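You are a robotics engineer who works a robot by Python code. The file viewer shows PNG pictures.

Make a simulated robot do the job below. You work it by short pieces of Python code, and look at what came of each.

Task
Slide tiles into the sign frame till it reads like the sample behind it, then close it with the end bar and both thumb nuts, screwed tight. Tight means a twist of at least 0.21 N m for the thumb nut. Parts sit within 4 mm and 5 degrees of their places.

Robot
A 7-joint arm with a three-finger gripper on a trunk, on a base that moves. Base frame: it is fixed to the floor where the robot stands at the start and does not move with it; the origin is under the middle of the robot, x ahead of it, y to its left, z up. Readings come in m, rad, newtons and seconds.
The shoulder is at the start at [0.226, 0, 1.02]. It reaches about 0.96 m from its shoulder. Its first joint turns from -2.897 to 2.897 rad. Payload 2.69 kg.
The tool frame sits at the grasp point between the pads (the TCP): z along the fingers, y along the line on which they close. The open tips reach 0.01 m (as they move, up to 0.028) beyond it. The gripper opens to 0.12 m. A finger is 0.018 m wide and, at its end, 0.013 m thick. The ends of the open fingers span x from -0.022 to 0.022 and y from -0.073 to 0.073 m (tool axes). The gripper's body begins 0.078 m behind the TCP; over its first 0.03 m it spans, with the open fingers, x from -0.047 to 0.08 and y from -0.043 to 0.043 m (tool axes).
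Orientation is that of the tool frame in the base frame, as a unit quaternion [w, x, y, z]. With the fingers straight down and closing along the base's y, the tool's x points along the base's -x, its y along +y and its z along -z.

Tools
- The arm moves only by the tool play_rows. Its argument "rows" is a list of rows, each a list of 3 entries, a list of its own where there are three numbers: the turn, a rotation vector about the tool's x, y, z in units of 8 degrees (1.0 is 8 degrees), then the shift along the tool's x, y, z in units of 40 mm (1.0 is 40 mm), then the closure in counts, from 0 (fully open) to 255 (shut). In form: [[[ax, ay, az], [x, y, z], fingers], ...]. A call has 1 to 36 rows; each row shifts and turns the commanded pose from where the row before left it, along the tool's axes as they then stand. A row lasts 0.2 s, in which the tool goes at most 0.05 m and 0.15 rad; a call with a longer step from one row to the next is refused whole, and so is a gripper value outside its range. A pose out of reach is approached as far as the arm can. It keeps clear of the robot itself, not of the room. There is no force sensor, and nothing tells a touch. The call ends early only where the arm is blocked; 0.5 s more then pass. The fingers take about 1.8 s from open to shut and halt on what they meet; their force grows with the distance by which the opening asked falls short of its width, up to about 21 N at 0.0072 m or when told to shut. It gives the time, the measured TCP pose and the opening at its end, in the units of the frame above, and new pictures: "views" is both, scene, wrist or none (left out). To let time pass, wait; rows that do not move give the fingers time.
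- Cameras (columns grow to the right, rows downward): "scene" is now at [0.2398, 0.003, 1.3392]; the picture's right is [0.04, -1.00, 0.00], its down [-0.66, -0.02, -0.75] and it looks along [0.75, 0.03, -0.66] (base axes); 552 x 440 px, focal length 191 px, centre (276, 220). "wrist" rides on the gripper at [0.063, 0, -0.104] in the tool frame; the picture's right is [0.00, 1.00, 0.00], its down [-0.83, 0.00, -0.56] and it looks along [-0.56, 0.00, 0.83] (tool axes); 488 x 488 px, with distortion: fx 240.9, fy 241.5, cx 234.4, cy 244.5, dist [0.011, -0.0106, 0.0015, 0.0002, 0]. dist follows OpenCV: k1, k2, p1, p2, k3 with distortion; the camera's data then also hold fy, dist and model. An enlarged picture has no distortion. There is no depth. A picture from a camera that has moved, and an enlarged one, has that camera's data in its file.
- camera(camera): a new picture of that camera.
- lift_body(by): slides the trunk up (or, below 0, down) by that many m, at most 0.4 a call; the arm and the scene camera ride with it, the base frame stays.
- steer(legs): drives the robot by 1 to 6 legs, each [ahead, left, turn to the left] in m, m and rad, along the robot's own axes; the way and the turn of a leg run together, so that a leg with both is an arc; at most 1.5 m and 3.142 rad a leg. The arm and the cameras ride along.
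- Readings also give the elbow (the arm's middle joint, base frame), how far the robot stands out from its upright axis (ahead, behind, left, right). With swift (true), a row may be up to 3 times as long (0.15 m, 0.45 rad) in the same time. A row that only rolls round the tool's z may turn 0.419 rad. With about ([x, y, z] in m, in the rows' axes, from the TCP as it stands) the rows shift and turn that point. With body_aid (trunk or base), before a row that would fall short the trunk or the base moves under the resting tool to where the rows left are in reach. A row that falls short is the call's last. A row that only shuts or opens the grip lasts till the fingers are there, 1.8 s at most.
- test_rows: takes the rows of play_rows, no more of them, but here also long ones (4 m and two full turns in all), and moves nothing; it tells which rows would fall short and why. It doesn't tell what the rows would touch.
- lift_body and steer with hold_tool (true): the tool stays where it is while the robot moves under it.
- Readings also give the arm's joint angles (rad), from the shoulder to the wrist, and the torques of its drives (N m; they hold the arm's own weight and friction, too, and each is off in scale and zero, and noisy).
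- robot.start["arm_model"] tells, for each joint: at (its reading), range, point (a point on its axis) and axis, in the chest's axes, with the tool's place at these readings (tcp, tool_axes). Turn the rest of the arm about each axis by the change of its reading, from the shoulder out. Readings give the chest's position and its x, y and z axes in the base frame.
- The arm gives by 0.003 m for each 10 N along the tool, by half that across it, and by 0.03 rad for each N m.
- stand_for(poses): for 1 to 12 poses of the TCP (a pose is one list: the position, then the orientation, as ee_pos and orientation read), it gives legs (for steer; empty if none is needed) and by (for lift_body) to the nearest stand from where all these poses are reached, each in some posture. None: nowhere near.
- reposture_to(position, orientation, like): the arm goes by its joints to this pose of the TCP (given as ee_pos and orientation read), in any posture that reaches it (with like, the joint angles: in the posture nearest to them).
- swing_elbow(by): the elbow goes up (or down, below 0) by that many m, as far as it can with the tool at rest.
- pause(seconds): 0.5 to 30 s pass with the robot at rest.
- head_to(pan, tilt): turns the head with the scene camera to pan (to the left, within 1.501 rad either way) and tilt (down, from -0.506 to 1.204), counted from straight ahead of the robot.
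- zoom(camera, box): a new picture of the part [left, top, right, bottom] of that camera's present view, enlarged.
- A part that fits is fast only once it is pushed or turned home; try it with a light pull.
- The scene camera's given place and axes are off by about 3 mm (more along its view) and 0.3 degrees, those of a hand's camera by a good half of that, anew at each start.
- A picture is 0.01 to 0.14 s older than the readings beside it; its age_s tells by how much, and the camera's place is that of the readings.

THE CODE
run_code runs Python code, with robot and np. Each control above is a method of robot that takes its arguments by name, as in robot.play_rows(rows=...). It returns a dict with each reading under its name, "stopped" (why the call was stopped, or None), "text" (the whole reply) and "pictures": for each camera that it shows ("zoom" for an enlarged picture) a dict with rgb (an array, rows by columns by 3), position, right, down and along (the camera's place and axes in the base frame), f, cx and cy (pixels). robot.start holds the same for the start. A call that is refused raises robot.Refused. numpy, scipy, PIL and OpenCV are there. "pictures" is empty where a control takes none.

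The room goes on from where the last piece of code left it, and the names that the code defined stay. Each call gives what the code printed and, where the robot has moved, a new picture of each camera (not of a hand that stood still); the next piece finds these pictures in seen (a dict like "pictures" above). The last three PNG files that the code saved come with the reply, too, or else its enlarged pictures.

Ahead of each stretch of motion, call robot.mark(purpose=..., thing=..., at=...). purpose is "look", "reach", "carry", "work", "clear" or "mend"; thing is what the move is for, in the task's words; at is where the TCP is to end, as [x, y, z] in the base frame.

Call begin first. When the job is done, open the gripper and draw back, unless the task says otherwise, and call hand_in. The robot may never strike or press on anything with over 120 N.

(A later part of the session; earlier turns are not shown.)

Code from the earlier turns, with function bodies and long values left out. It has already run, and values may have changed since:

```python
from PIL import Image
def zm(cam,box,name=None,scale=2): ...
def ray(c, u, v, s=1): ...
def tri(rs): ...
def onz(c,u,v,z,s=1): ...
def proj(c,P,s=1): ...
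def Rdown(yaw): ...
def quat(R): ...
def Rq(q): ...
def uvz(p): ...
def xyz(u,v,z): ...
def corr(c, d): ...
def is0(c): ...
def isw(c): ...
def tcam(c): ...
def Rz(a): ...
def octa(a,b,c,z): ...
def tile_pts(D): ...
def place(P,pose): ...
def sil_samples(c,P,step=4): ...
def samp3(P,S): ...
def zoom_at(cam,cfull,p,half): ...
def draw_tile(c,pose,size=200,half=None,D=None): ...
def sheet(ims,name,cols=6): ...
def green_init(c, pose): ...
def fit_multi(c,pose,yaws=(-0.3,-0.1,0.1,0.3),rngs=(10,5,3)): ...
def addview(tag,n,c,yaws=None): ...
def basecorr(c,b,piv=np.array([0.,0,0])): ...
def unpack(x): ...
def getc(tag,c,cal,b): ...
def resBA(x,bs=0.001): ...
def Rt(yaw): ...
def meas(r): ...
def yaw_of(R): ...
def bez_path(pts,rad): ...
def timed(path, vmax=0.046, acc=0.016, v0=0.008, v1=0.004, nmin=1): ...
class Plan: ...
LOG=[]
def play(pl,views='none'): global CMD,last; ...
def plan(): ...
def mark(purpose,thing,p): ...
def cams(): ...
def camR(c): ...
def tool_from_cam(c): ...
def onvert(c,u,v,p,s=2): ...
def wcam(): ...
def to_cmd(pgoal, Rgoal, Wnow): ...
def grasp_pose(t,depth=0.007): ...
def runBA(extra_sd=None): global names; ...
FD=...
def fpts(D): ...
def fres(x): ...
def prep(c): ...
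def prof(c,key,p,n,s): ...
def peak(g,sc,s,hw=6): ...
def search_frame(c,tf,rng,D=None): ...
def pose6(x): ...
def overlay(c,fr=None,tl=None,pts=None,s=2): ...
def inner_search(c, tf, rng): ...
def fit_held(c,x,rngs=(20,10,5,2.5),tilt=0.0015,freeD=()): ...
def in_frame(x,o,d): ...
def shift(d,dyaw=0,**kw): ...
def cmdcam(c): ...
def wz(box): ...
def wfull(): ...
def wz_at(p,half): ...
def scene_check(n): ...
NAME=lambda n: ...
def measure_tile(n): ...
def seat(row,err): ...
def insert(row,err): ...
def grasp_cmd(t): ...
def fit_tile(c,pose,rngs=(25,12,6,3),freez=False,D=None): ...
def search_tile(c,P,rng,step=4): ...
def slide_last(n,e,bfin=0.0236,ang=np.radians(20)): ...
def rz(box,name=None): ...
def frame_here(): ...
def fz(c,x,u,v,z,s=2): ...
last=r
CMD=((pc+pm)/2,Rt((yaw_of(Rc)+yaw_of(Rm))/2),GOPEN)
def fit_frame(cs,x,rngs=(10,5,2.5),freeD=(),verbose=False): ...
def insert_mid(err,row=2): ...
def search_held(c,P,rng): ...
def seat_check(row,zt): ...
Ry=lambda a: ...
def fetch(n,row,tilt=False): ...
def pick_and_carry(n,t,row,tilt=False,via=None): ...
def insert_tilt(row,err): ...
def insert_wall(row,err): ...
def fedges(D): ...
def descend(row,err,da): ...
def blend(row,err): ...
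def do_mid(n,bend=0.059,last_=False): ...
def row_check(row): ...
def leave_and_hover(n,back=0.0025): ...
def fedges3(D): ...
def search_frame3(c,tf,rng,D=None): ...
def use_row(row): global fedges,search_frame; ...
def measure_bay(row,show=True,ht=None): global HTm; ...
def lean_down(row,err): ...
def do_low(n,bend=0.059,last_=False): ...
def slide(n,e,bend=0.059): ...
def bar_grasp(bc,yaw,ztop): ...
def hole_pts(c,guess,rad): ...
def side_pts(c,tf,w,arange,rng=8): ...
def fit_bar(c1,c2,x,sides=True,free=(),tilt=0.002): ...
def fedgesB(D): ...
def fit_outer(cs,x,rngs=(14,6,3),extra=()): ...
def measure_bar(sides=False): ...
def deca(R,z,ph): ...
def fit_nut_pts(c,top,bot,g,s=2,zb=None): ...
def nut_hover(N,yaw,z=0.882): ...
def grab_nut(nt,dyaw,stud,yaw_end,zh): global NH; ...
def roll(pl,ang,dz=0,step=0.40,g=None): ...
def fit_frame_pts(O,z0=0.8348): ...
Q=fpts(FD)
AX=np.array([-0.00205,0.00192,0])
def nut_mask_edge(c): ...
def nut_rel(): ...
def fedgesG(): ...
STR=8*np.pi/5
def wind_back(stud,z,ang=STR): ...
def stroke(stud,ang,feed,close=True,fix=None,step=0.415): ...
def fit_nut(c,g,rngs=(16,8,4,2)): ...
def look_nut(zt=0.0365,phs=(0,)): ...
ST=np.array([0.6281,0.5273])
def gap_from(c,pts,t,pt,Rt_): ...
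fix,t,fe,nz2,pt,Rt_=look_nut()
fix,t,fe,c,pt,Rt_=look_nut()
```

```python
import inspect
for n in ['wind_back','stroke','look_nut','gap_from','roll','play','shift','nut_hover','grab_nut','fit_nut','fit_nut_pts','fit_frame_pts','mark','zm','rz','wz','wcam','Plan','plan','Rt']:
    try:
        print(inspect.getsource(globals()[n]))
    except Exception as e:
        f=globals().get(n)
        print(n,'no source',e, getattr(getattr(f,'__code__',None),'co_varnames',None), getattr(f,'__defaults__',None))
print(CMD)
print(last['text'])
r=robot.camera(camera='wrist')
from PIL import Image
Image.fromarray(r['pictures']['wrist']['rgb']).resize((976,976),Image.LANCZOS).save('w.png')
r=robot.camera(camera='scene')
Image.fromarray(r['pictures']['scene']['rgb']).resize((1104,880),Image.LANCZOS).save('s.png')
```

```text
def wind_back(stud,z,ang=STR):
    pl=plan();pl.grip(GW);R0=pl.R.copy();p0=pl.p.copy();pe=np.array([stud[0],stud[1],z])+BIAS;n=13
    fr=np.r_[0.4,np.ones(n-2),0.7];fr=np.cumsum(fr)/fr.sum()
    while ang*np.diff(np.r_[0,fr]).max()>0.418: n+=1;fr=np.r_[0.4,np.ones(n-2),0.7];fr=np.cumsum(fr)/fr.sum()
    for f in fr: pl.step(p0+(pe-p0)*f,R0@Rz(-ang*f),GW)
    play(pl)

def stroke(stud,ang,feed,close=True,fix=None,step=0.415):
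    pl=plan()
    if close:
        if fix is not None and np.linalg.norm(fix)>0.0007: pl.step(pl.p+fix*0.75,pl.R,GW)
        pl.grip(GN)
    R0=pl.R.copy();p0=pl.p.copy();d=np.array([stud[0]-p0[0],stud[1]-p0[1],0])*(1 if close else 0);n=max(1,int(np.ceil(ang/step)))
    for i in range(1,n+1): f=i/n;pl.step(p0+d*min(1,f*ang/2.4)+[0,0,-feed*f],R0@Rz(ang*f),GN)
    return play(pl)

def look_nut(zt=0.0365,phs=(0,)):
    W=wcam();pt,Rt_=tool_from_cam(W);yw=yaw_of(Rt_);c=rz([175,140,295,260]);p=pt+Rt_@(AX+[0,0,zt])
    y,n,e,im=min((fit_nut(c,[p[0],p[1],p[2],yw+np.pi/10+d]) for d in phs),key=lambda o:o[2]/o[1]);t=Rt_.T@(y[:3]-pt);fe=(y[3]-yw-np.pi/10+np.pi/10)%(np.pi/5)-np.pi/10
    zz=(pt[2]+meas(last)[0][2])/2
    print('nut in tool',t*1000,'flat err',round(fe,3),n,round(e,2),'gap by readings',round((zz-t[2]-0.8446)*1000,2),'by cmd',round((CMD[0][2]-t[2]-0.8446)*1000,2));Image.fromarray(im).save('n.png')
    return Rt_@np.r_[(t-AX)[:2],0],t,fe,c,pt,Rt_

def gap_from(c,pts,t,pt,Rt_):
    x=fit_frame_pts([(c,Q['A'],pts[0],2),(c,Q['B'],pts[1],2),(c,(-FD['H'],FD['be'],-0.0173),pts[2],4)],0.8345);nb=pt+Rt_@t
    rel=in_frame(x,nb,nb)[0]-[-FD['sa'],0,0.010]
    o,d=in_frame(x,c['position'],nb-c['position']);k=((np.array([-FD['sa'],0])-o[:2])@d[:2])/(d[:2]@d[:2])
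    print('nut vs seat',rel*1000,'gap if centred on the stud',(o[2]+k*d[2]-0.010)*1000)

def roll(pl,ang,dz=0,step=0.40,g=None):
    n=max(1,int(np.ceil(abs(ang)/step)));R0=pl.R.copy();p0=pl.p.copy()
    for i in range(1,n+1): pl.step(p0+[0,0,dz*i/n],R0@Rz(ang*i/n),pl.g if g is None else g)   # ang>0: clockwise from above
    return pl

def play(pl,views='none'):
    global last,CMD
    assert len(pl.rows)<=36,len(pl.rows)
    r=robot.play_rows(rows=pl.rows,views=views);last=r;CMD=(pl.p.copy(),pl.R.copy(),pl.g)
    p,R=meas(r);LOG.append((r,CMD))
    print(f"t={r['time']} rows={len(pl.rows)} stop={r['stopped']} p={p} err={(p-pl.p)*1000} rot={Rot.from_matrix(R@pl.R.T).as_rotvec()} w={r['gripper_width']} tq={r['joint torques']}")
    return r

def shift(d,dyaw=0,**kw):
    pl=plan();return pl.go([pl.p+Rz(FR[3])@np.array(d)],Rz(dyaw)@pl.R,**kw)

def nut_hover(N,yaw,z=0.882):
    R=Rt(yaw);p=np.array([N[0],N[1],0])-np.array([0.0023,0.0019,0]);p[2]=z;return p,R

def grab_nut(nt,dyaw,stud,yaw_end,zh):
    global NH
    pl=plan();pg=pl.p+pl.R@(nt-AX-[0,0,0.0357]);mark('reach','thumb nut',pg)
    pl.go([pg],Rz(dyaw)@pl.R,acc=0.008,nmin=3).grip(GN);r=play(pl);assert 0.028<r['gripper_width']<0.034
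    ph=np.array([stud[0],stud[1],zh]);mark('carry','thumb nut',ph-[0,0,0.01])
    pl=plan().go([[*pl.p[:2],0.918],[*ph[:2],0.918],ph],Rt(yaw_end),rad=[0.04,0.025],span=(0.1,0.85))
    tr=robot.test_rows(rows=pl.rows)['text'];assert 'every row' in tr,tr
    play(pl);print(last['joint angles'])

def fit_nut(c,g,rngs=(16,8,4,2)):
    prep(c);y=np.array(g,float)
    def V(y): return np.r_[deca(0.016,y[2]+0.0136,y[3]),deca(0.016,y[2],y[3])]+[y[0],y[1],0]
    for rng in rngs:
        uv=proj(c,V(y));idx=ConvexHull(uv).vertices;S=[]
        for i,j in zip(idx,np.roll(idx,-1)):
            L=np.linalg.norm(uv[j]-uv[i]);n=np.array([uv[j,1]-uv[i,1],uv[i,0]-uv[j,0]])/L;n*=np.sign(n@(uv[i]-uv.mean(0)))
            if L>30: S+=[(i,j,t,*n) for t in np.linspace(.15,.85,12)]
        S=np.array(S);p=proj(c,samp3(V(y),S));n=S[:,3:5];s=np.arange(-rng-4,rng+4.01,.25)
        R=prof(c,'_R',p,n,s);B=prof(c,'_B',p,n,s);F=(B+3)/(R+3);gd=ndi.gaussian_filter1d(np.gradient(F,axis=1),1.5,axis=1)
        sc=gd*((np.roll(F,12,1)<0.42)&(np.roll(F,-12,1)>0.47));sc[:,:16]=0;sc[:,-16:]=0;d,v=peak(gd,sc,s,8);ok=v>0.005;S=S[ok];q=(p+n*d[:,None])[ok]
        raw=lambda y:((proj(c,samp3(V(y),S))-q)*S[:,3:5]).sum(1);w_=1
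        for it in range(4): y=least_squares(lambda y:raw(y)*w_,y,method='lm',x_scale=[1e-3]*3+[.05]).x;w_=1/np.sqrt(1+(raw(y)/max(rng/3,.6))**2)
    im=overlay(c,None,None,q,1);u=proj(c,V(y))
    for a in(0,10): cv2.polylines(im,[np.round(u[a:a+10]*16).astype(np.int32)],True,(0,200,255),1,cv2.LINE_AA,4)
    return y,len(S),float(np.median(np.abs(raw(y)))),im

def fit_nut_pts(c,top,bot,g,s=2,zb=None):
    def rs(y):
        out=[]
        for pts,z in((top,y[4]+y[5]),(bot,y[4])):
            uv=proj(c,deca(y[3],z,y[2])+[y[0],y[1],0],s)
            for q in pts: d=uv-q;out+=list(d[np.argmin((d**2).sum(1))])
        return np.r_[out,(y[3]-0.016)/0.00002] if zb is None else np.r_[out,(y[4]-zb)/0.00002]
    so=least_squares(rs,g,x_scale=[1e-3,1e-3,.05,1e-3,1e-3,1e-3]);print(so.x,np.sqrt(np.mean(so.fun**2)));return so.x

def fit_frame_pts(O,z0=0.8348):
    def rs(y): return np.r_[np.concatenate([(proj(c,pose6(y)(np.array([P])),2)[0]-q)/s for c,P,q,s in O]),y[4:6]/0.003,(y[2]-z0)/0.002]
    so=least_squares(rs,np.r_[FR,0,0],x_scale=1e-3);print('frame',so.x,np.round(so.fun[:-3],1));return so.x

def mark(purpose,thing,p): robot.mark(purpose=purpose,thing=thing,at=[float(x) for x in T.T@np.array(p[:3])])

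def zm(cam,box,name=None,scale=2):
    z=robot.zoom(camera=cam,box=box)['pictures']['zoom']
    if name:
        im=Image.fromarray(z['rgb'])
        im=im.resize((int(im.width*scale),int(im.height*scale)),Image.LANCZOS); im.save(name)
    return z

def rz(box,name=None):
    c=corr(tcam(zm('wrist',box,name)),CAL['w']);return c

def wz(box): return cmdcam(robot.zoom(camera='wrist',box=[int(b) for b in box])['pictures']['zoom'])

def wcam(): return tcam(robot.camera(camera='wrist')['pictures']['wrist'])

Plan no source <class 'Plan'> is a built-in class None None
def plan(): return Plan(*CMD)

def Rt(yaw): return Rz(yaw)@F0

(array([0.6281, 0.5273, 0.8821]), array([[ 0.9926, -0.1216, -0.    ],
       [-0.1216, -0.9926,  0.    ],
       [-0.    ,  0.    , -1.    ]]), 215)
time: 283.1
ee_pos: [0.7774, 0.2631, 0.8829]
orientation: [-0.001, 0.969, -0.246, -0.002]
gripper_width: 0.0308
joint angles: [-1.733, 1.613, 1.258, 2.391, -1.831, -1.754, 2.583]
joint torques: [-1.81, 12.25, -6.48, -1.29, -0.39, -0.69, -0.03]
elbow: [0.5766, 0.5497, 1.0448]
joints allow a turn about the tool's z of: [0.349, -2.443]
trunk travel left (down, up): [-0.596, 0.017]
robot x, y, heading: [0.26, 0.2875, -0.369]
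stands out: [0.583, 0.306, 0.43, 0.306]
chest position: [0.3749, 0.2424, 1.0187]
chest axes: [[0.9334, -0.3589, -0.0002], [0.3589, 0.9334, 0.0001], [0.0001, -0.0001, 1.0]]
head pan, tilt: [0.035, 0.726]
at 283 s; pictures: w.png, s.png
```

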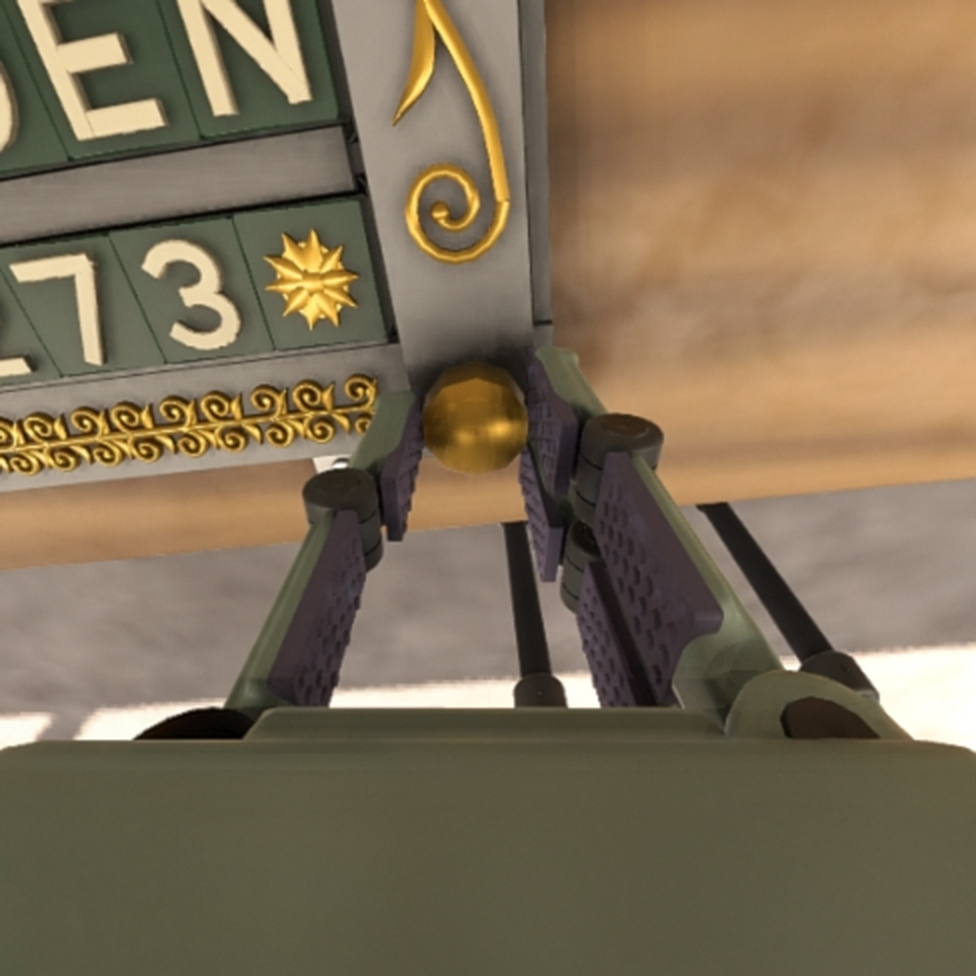

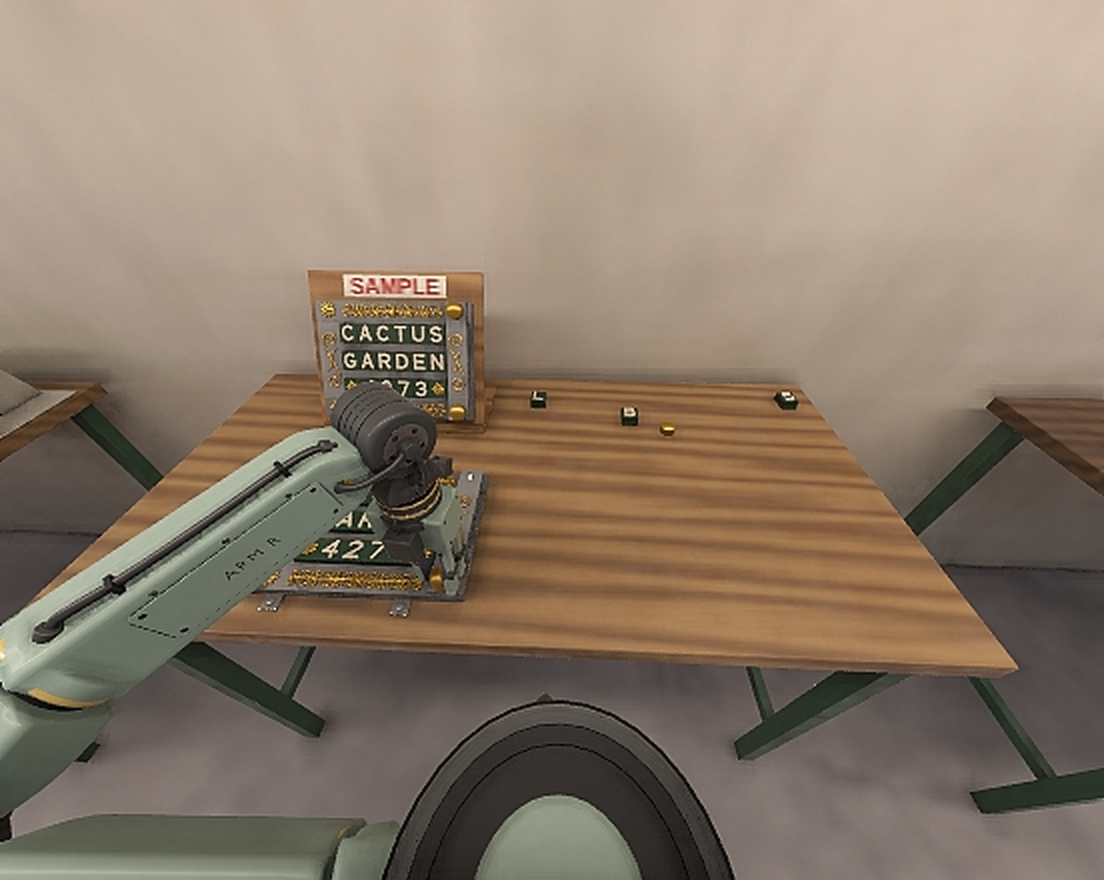

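```python
for r_,c_ in LOG[-10:]:
    print(r_['time'],r_['joint angles'][-1],r_['joint torques'],r_['gripper_width'],meas(r_)[0],c_[0])
mark('work','thumb nut',[*ST,0.882])
wind_back(ST,0.8822)
fix,t,fe,c,pt,Rt_=look_nut()
print(fix*1000,last['joint angles'])
```

```text
256.1 -2.688 [-0.9, 12.17, -8.13, -2.84, -0.11, 0.14, -0.08] 0.0309 [0.6277 0.5276 0.8953] [0.6285 0.5274 0.8966]
256.9 -2.688 [-1.92, 11.96, -7.88, -2.78, -0.08, -0.19, -0.04] 0.0309 [0.6279 0.528  0.8914] [0.6294 0.5271 0.8924]
257.7 -2.688 [-1.21, 12.98, -7.29, -2.93, -0.06, -0.32, -0.09] 0.0309 [0.628  0.5283 0.8911] [0.6292 0.5271 0.8894]
261.2 2.71 [-2.32, 12.76, -7.4, -0.77, -1.07, -1.36, 0.0] 0.0309 [0.6281 0.5274 0.8868] [0.6283 0.527  0.8877]
264.9 -2.238 [-0.79, 12.26, -7.32, -3.31, 0.0, 0.07, -0.08] 0.0404 [0.6264 0.5282 0.8868] [0.6281 0.5271 0.8862]
268.7 2.585 [-1.19, 11.95, -6.34, -1.12, -0.69, -0.76, -0.03] 0.0306 [0.6275 0.5277 0.8845] [0.6281 0.5271 0.8837]
272.2 -2.351 [-1.26, 11.46, -7.86, -3.22, -0.19, 0.09, -0.02] 0.0406 [0.6279 0.5277 0.8847] [0.6292 0.5265 0.8846]
275.9 2.592 [-1.99, 12.63, -7.4, -0.99, -0.58, -0.92, -0.07] 0.031 [0.6274 0.5276 0.884 ] [0.6281 0.5273 0.8834]
279.5 -2.372 [-0.91, 11.88, -7.57, -3.46, -0.19, 0.09, -0.06] 0.0412 [0.6273 0.5272 0.8844] [0.6292 0.5265 0.8832]
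283.1 2.583 [-1.81, 12.25, -6.48, -1.29, -0.39, -0.69, -0.03] 0.0308 [0.6278 0.5286 0.8829] [0.6281 0.5273 0.8821]
t=286.8 rows=14 stop=None p=[0.628  0.5285 0.8829] err=[-1.2302  1.9663  0.7   ] rot=[-0.0006  0.0072 -0.0001] w=0.0408 tq=[-0.34, 12.01, -7.27, -3.46, -0.02, 0.1, -0.09]
nut in tool [-1.7108  1.1983 36.5834] flat err -0.015 107 0.16 gap by readings 1.26 by cmd 1.02
[ 0.7735 -0.1937 -0.0057] [-1.805, 1.883, 1.353, 2.388, -1.944, -1.494, -2.36]
at 287 s; pictures: scene, wrist, n.png
```

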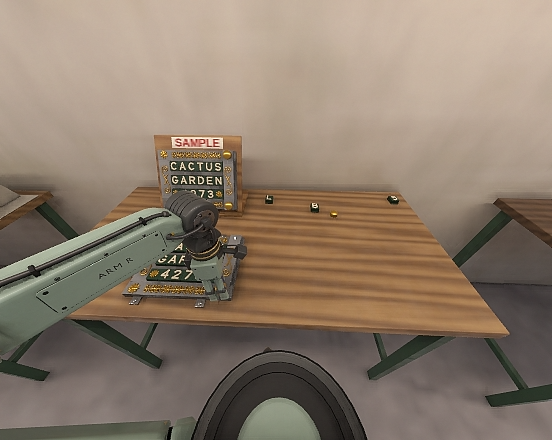

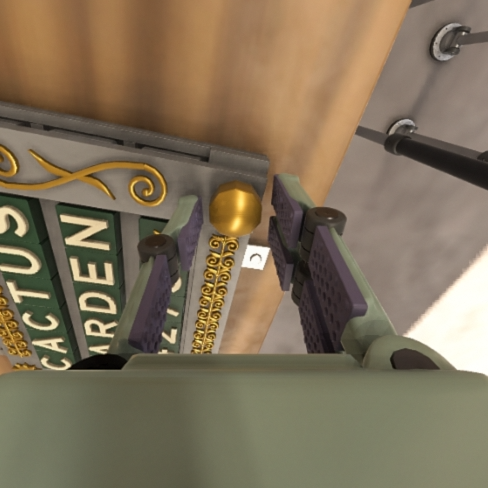

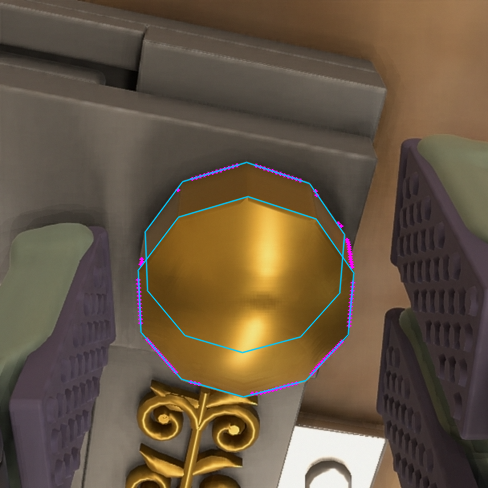

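```python
mark('work','thumb nut',[*ST,0.8814])
stroke(ST,1.66,0.0004,fix=fix)
_=rz([165,140,305,280],'z.png')
print(last['joint angles'])
```

```text
t=288.9 rows=6 stop=None p=[0.6278 0.5272 0.8818] err=[-0.8055  0.2146  0.0043] rot=[ 0.0039  0.0009 -0.0024] w=0.0307 tq=[-1.67, 12.51, -7.77, -3.43, 0.73, -0.56, -0.03]
[-1.742, 1.644, 1.278, 2.396, -1.836, -1.717, -0.778]
at 289 s; pictures: scene, wrist, z.png
```

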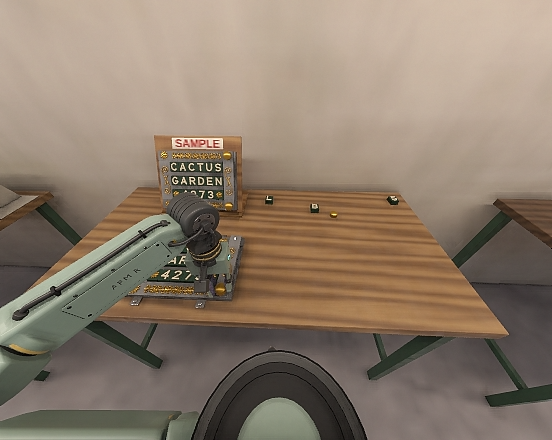

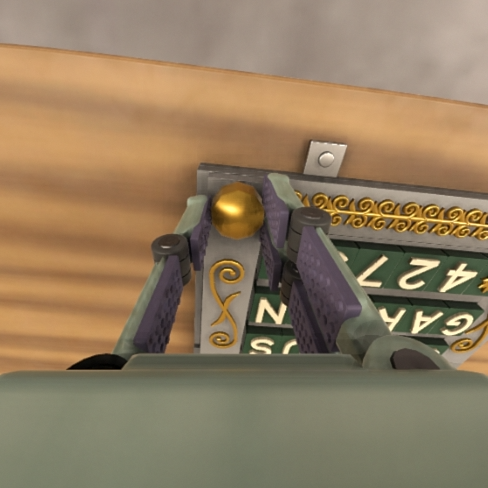

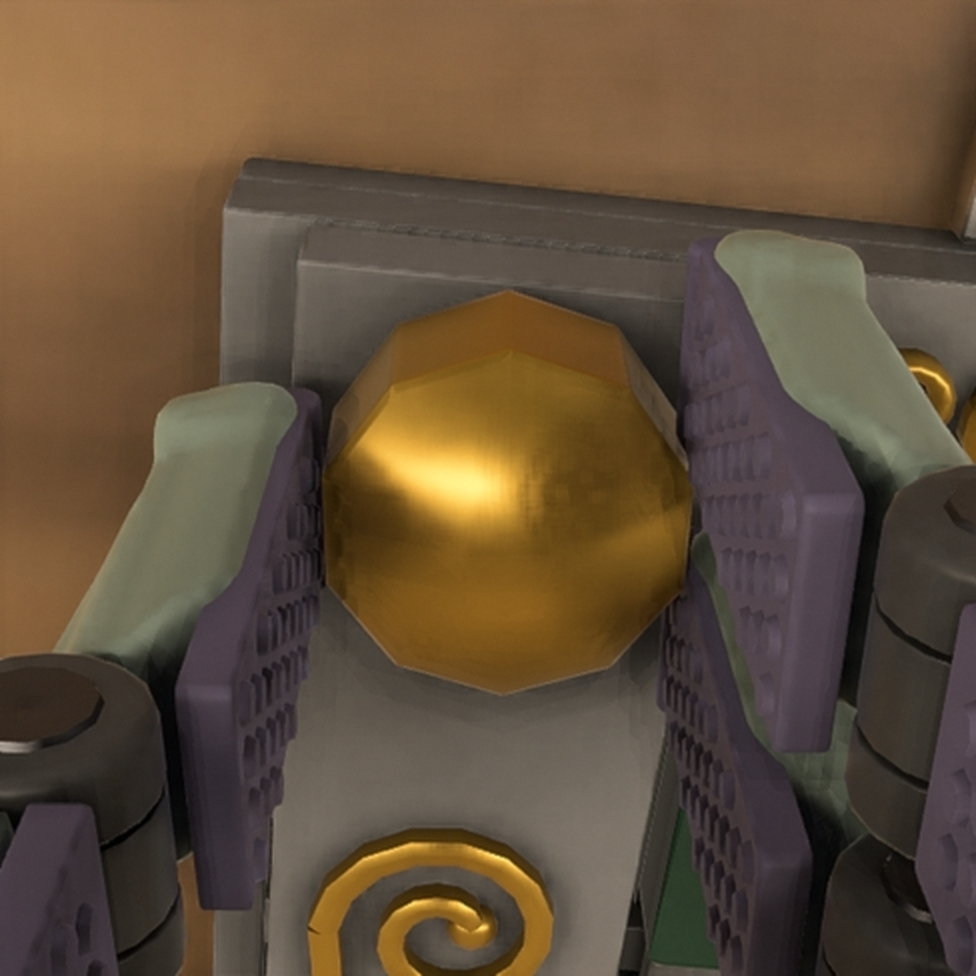

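```python
stroke(ST,1.66,0.00033,close=False)
_=rz([165,140,305,280],'z.png')
print(last['joint angles'])
```

```text
t=290.2 rows=4 stop=None p=[0.6283 0.5279 0.8819] err=[-0.3362  0.9356  0.4343] rot=[ 0.0011  0.0017 -0.0074] w=0.0307 tq=[-0.87, 12.49, -7.98, -2.06, 0.29, -0.12, -0.04]
[-1.744, 1.637, 1.281, 2.396, -1.833, -1.719, 0.888]
at 290 s; pictures: scene, wrist, z.png
```

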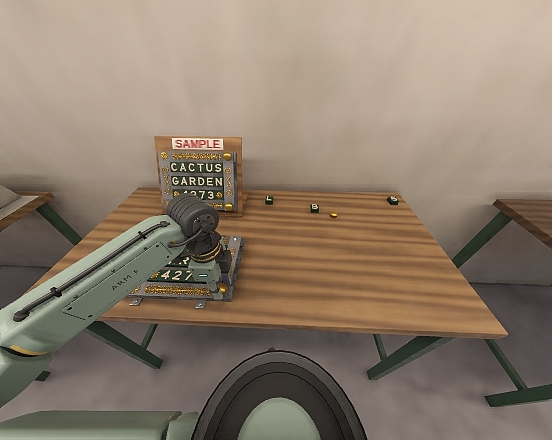

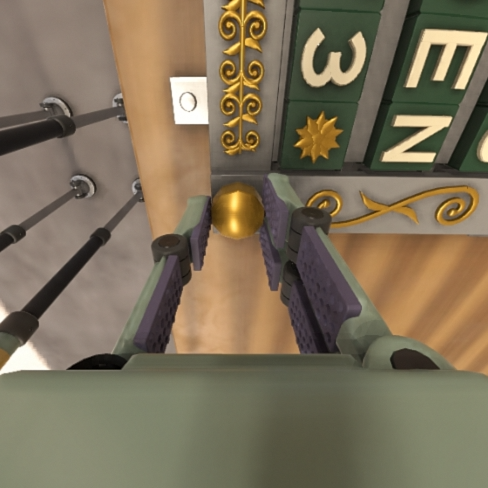

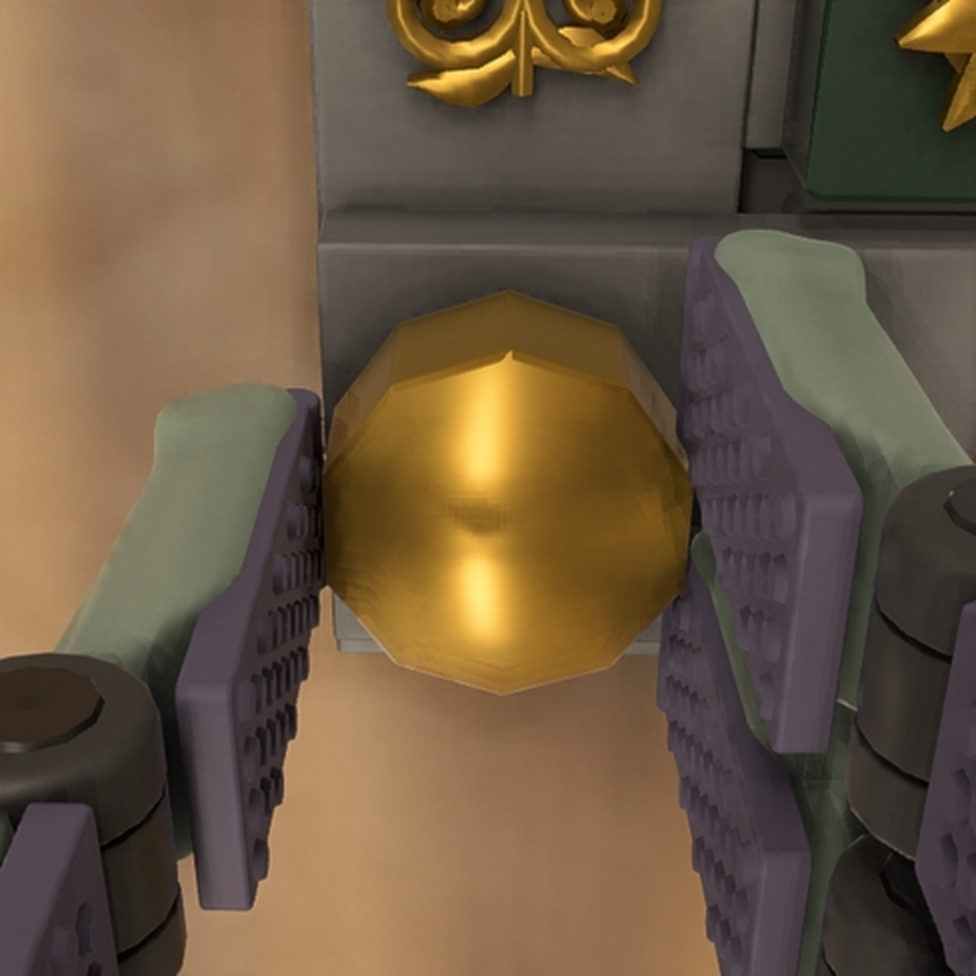

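```python
stroke(ST,STR-3.32,0.00033,close=False,step=0.35)
_=rz([165,140,305,280],'z.png')
print(last['joint angles'])
```

```text
t=291.6 rows=5 stop=None p=[0.628  0.5279 0.8809] err=[-0.652   0.9192 -0.2357] rot=[ 0.004   0.0005 -0.0038] w=0.0307 tq=[-1.15, 13.01, -7.21, -1.59, -0.56, -0.71, -0.02]
[-1.742, 1.639, 1.274, 2.395, -1.834, -1.721, 2.59]
at 292 s; pictures: scene, wrist, z.png
```

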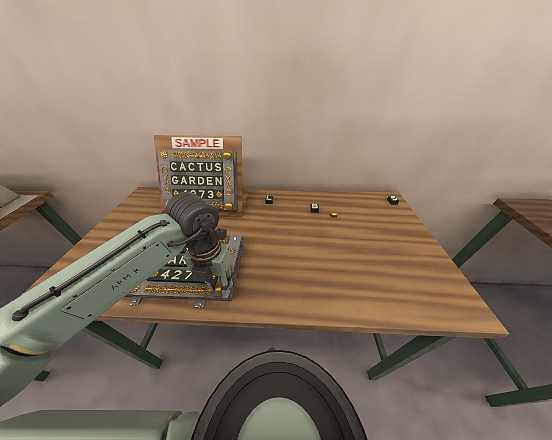

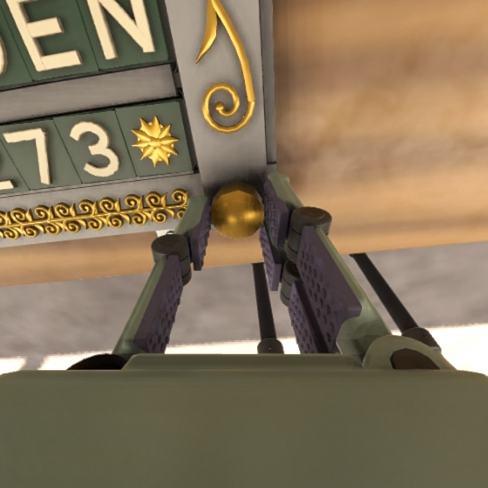

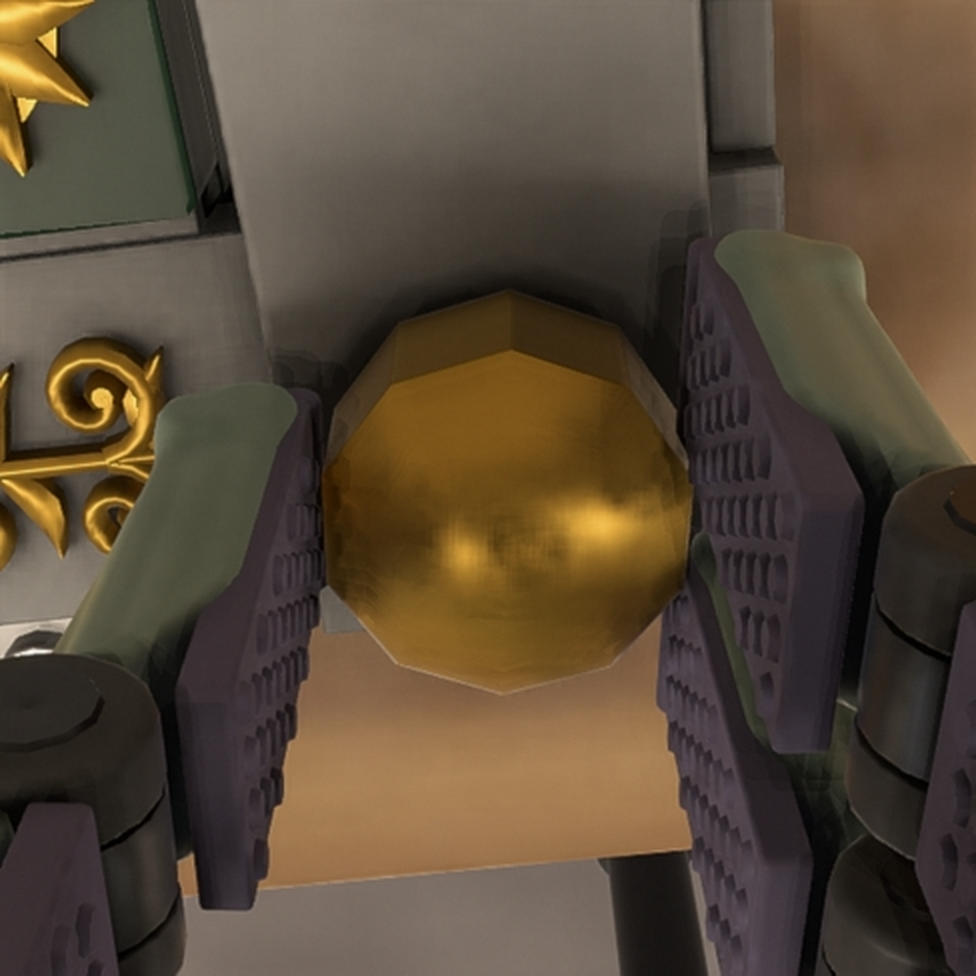

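```python
mark('work','thumb nut',[*ST,0.8812])
wind_back(ST,0.8812)
fix,t,fe,c,pt,Rt_=look_nut()
print(fix*1000,last['joint angles'])
Image.fromarray(c['rgb']).resize((976,976),Image.LANCZOS).save('z.png')
```

```text
t=295.1 rows=14 stop=None p=[0.6279 0.5278 0.8814] err=[-1.2906  1.2982  0.2   ] rot=[ 0.001   0.0018 -0.0001] w=0.0408 tq=[-1.43, 10.93, -7.8, -3.19, -0.03, 0.1, -0.04]
nut in tool [-2.2867  1.3095 35.9803] flat err -0.018 104 0.18 gap by readings 0.58 by cmd 0.62
[ 0.5546  0.348  -0.0009] [-1.812, 1.911, 1.372, 2.396, -1.944, -1.454, -2.351]
at 295 s; pictures: scene, wrist, n.png, z.png
```

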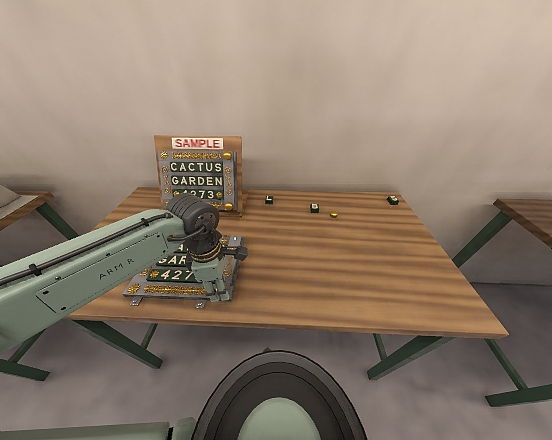

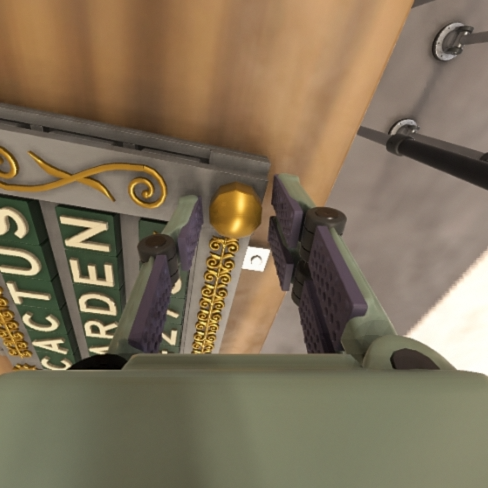

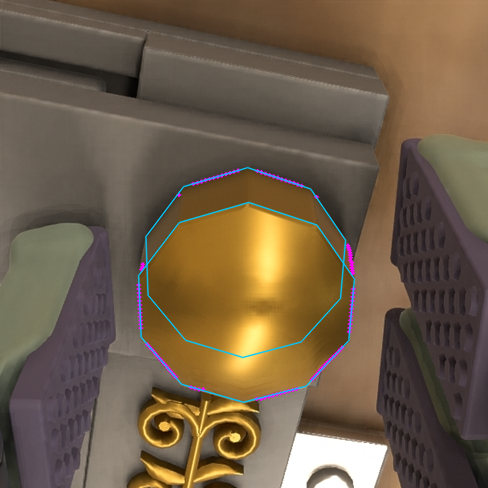

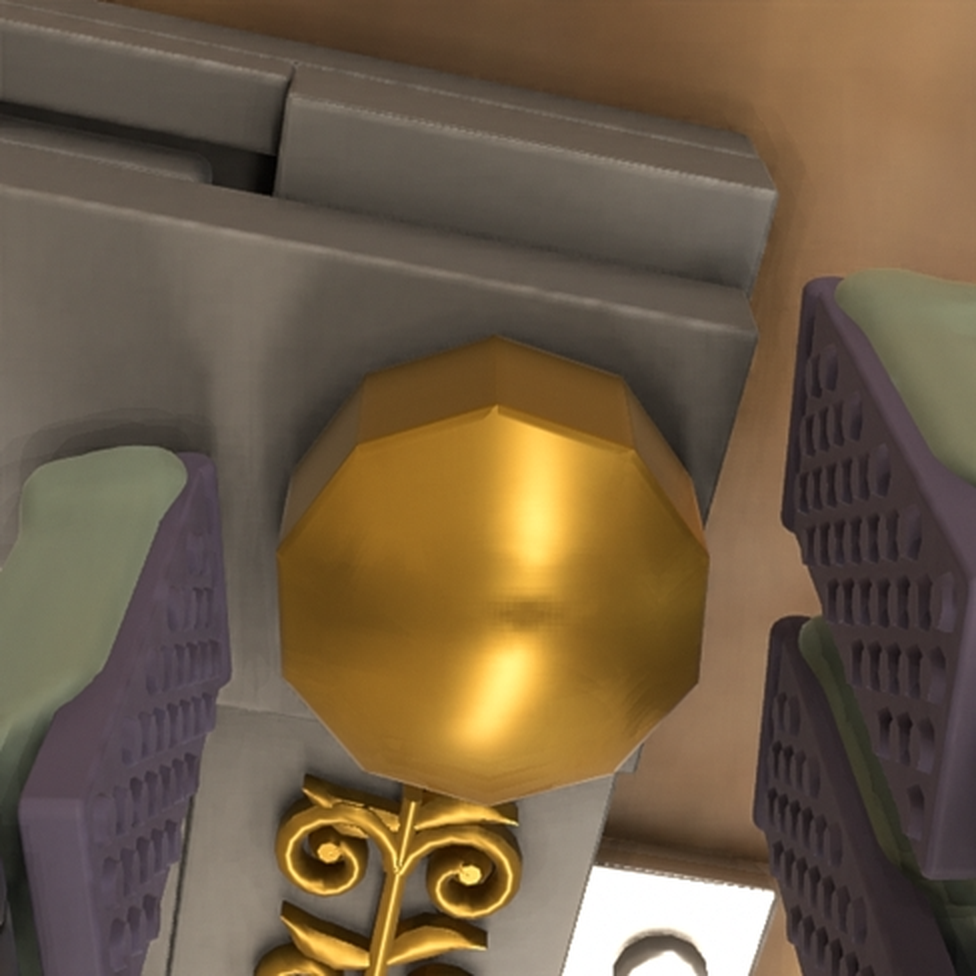

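```python
C6=(c,t,pt,Rt_)
mark('work','thumb nut',[*ST,0.8808])
stroke(ST,1.245,0.00025,fix=fix)
_=rz([165,140,305,280],'z.png')
print(last['joint angles'])
```

```text
t=297.0 rows=5 stop=None p=[0.6284 0.5272 0.8812] err=[-0.2784  0.3044  0.25  ] rot=[ 0.0009 -0.0018 -0.0045] w=0.0304 tq=[-2.35, 12.08, -6.51, -2.55, 0.16, -1.1, -0.01]
[-1.768, 1.733, 1.302, 2.393, -1.878, -1.632, -1.161]
at 297 s; pictures: scene, wrist, z.png
```

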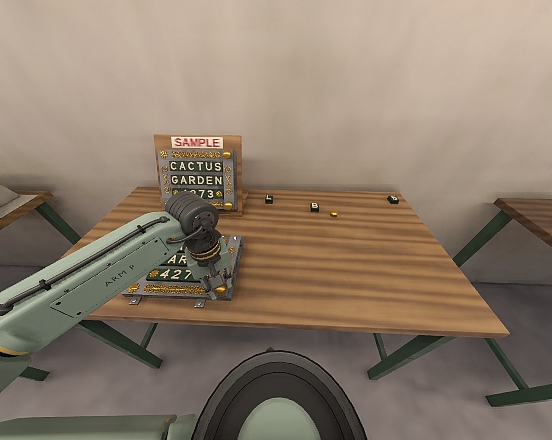

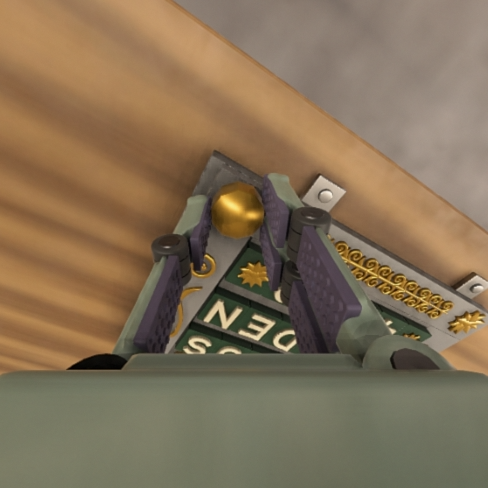

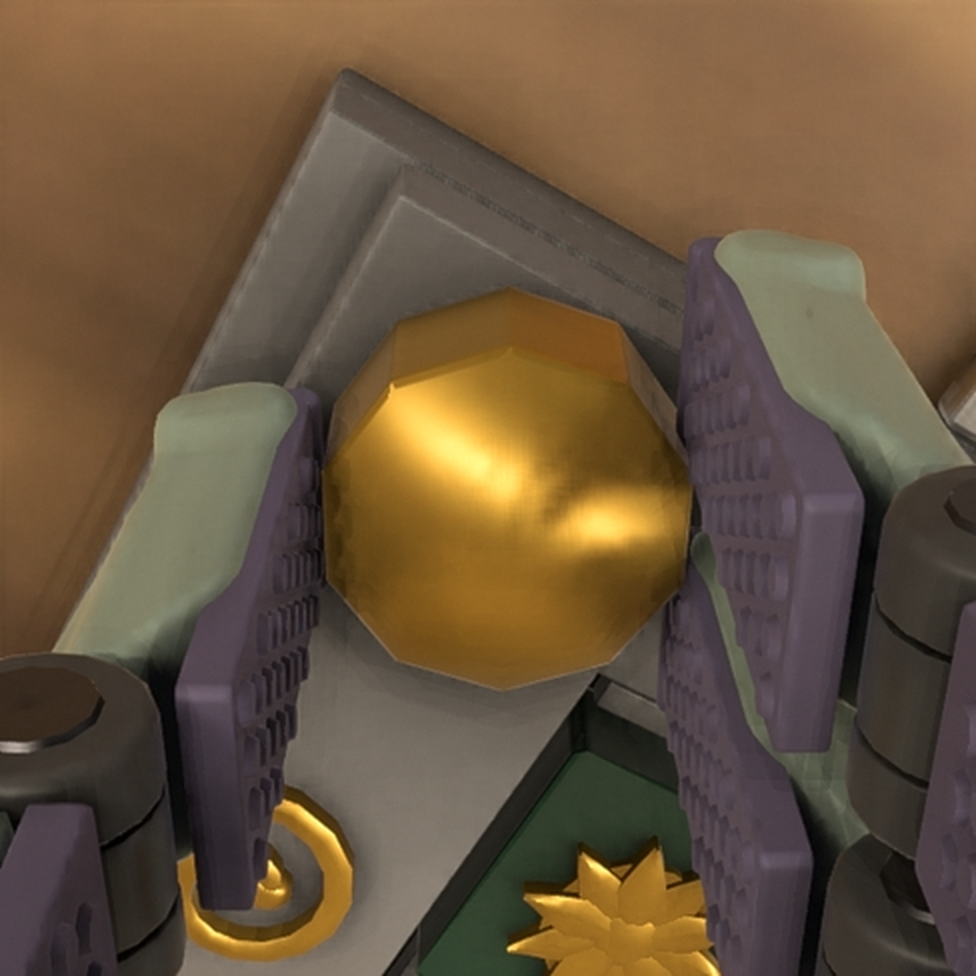

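```python
def turn_on(stud,total,seg=1.245,thr=0.10):
    done=0
    while total-done>0.02:
        a=min(seg,total-done); 
        if total-done-a<0.2: a=total-done
        r=stroke(stud,a,0.0002*a,close=False);done+=a
        if r['stopped'] or r['joint torques'][-1]>thr or r['gripper_width']>0.0317: break
    return done
d=turn_on(ST,STR-1.245);print(d)
_=rz([165,140,305,280],'z.png')
print(last['joint angles'])
```

```text
t=298.2 rows=4 stop=None p=[0.6264 0.5283 0.8787] err=[-2.2021  1.3764 -2.001 ] rot=[-0.0009  0.0063  0.0021] w=0.0304 tq=[-0.42, 12.39, -7.23, -1.34, -0.5, 0.26, 0.14]
1.245
[-1.744, 1.641, 1.276, 2.393, -1.841, -1.721, 0.052]
at 298 s; pictures: scene, wrist, z.png
```

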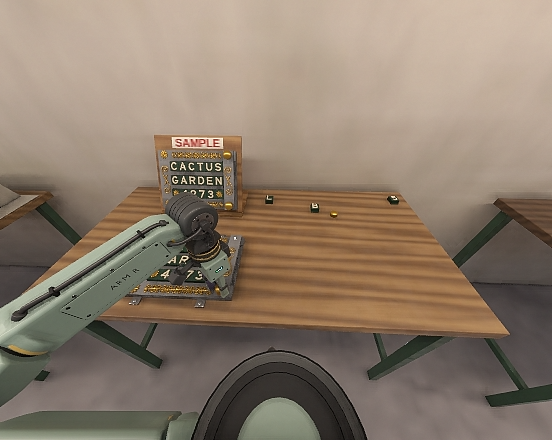

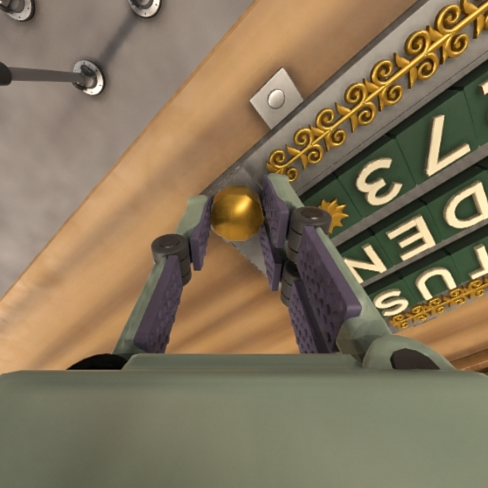

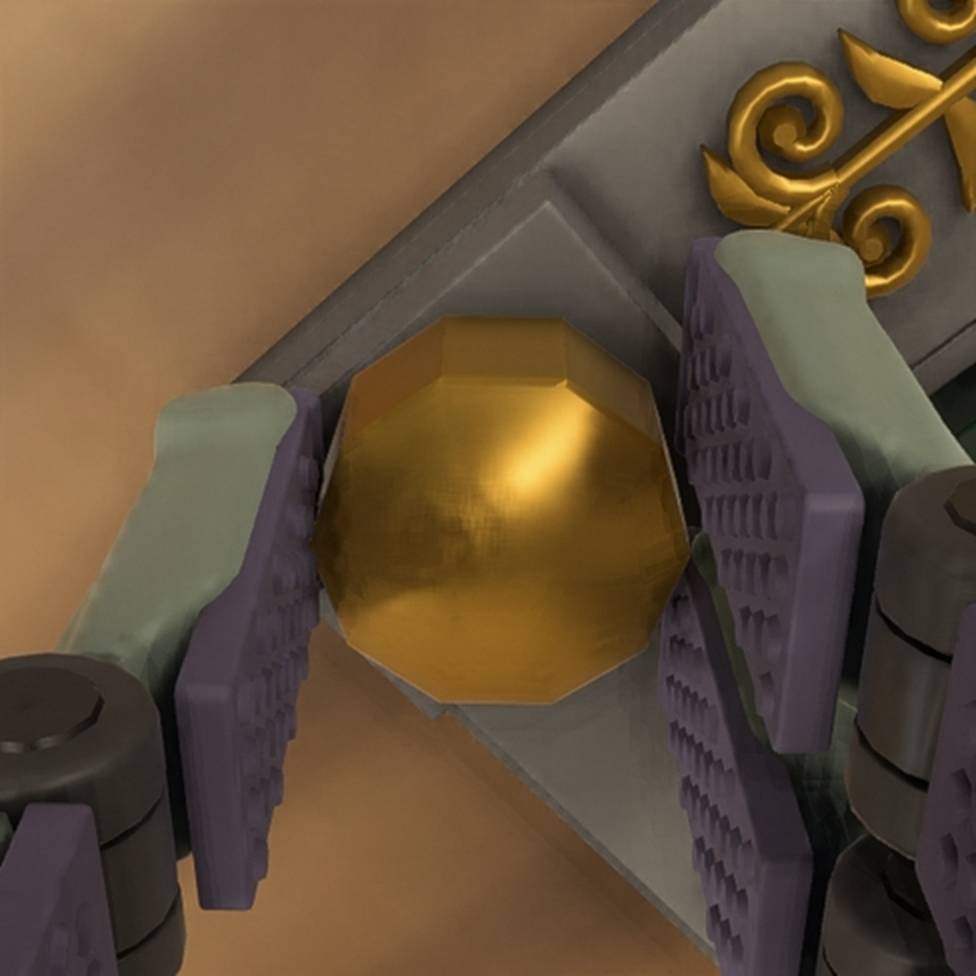

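```python
for i in range(6):
    r=robot.camera(camera='wrist');print(r.get('time'),r.get('joint torques'),r.get('gripper_width'))
print(r['text'])
c=rz([175,140,295,260]);W=wcam();pt,Rt_=tool_from_cam(W);yw=yaw_of(Rt_);p=pt+Rt_@(AX+[0,0,0.0355])
y,n,e,im=fit_nut(c,[p[0],p[1],p[2],yw]);print(y,n,e,Rt_.T@(y[:3]-pt),yw,y[3]-yw)
Image.fromarray(im).resize((976,976)).save('n.png')
```

```text
None None None
None None None
None None None
None None None
None None None
None None None
taken
[ 0.6287  0.528   0.8449 -0.7559] 125 0.37871696144808087 [-0.0037  0.0021  0.035 ] -0.7241808116542775 -0.03168280747798213
at 298 s; pictures: n.png
```

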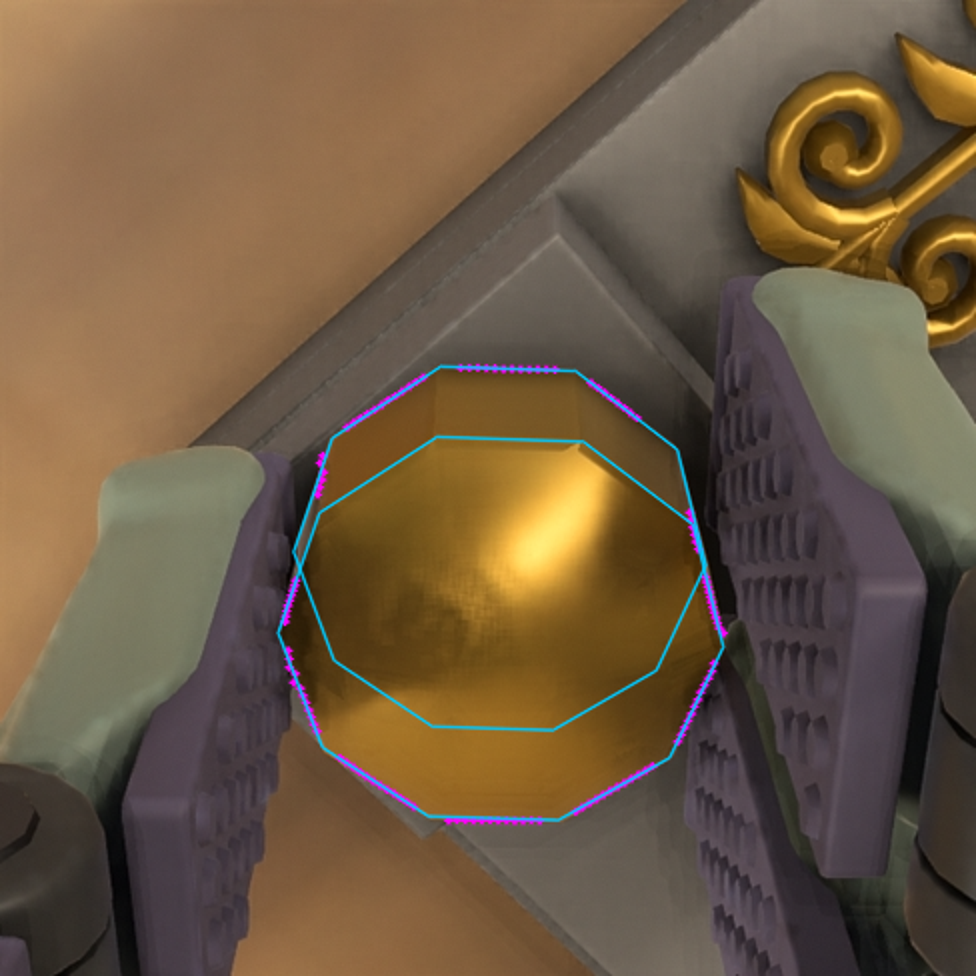

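```python
def nut_now(y0,name='n.png'):
    c=rz([175,140,295,260]);W=wcam();pt,Rt_=tool_from_cam(W);yw=yaw_of(Rt_)
    y,n,e,im=min((fit_nut(c,[y0[0],y0[1],y0[2],y0[3]+d]) for d in (0,-0.12,-0.24,0.12)),key=lambda o:o[2]/o[1])
    print('nut',y,n,round(e,2),'in tool',Rt_.T@(y[:3]-pt)*1000,'tool yaw',round(yw,3),'nut turned cw by',round((y0[3]-y[3]+0.15)%(np.pi/5)-0.15,3))
    Image.fromarray(im).resize((976,976)).save(name);return y
YN=y
stroke(ST,0.18,0,close=False,step=0.1)
YN=nut_now(YN)
```

```text
t=299.0 rows=2 stop=None p=[0.6266 0.5284 0.8787] err=[-2.0159  1.4494 -2.001 ] rot=[0.0016 0.0058 0.0106] w=0.0308 tq=[-0.6, 12.16, -7.77, -0.58, -0.8, 0.24, 0.32]
nut [ 0.6302  0.5274  0.8442 -0.8539] 137 0.36 in tool [-3.6578  2.0424 35.1177] tool yaw -0.895 nut turned cw by 0.098
at 299 s; pictures: scene, wrist, n.png
```

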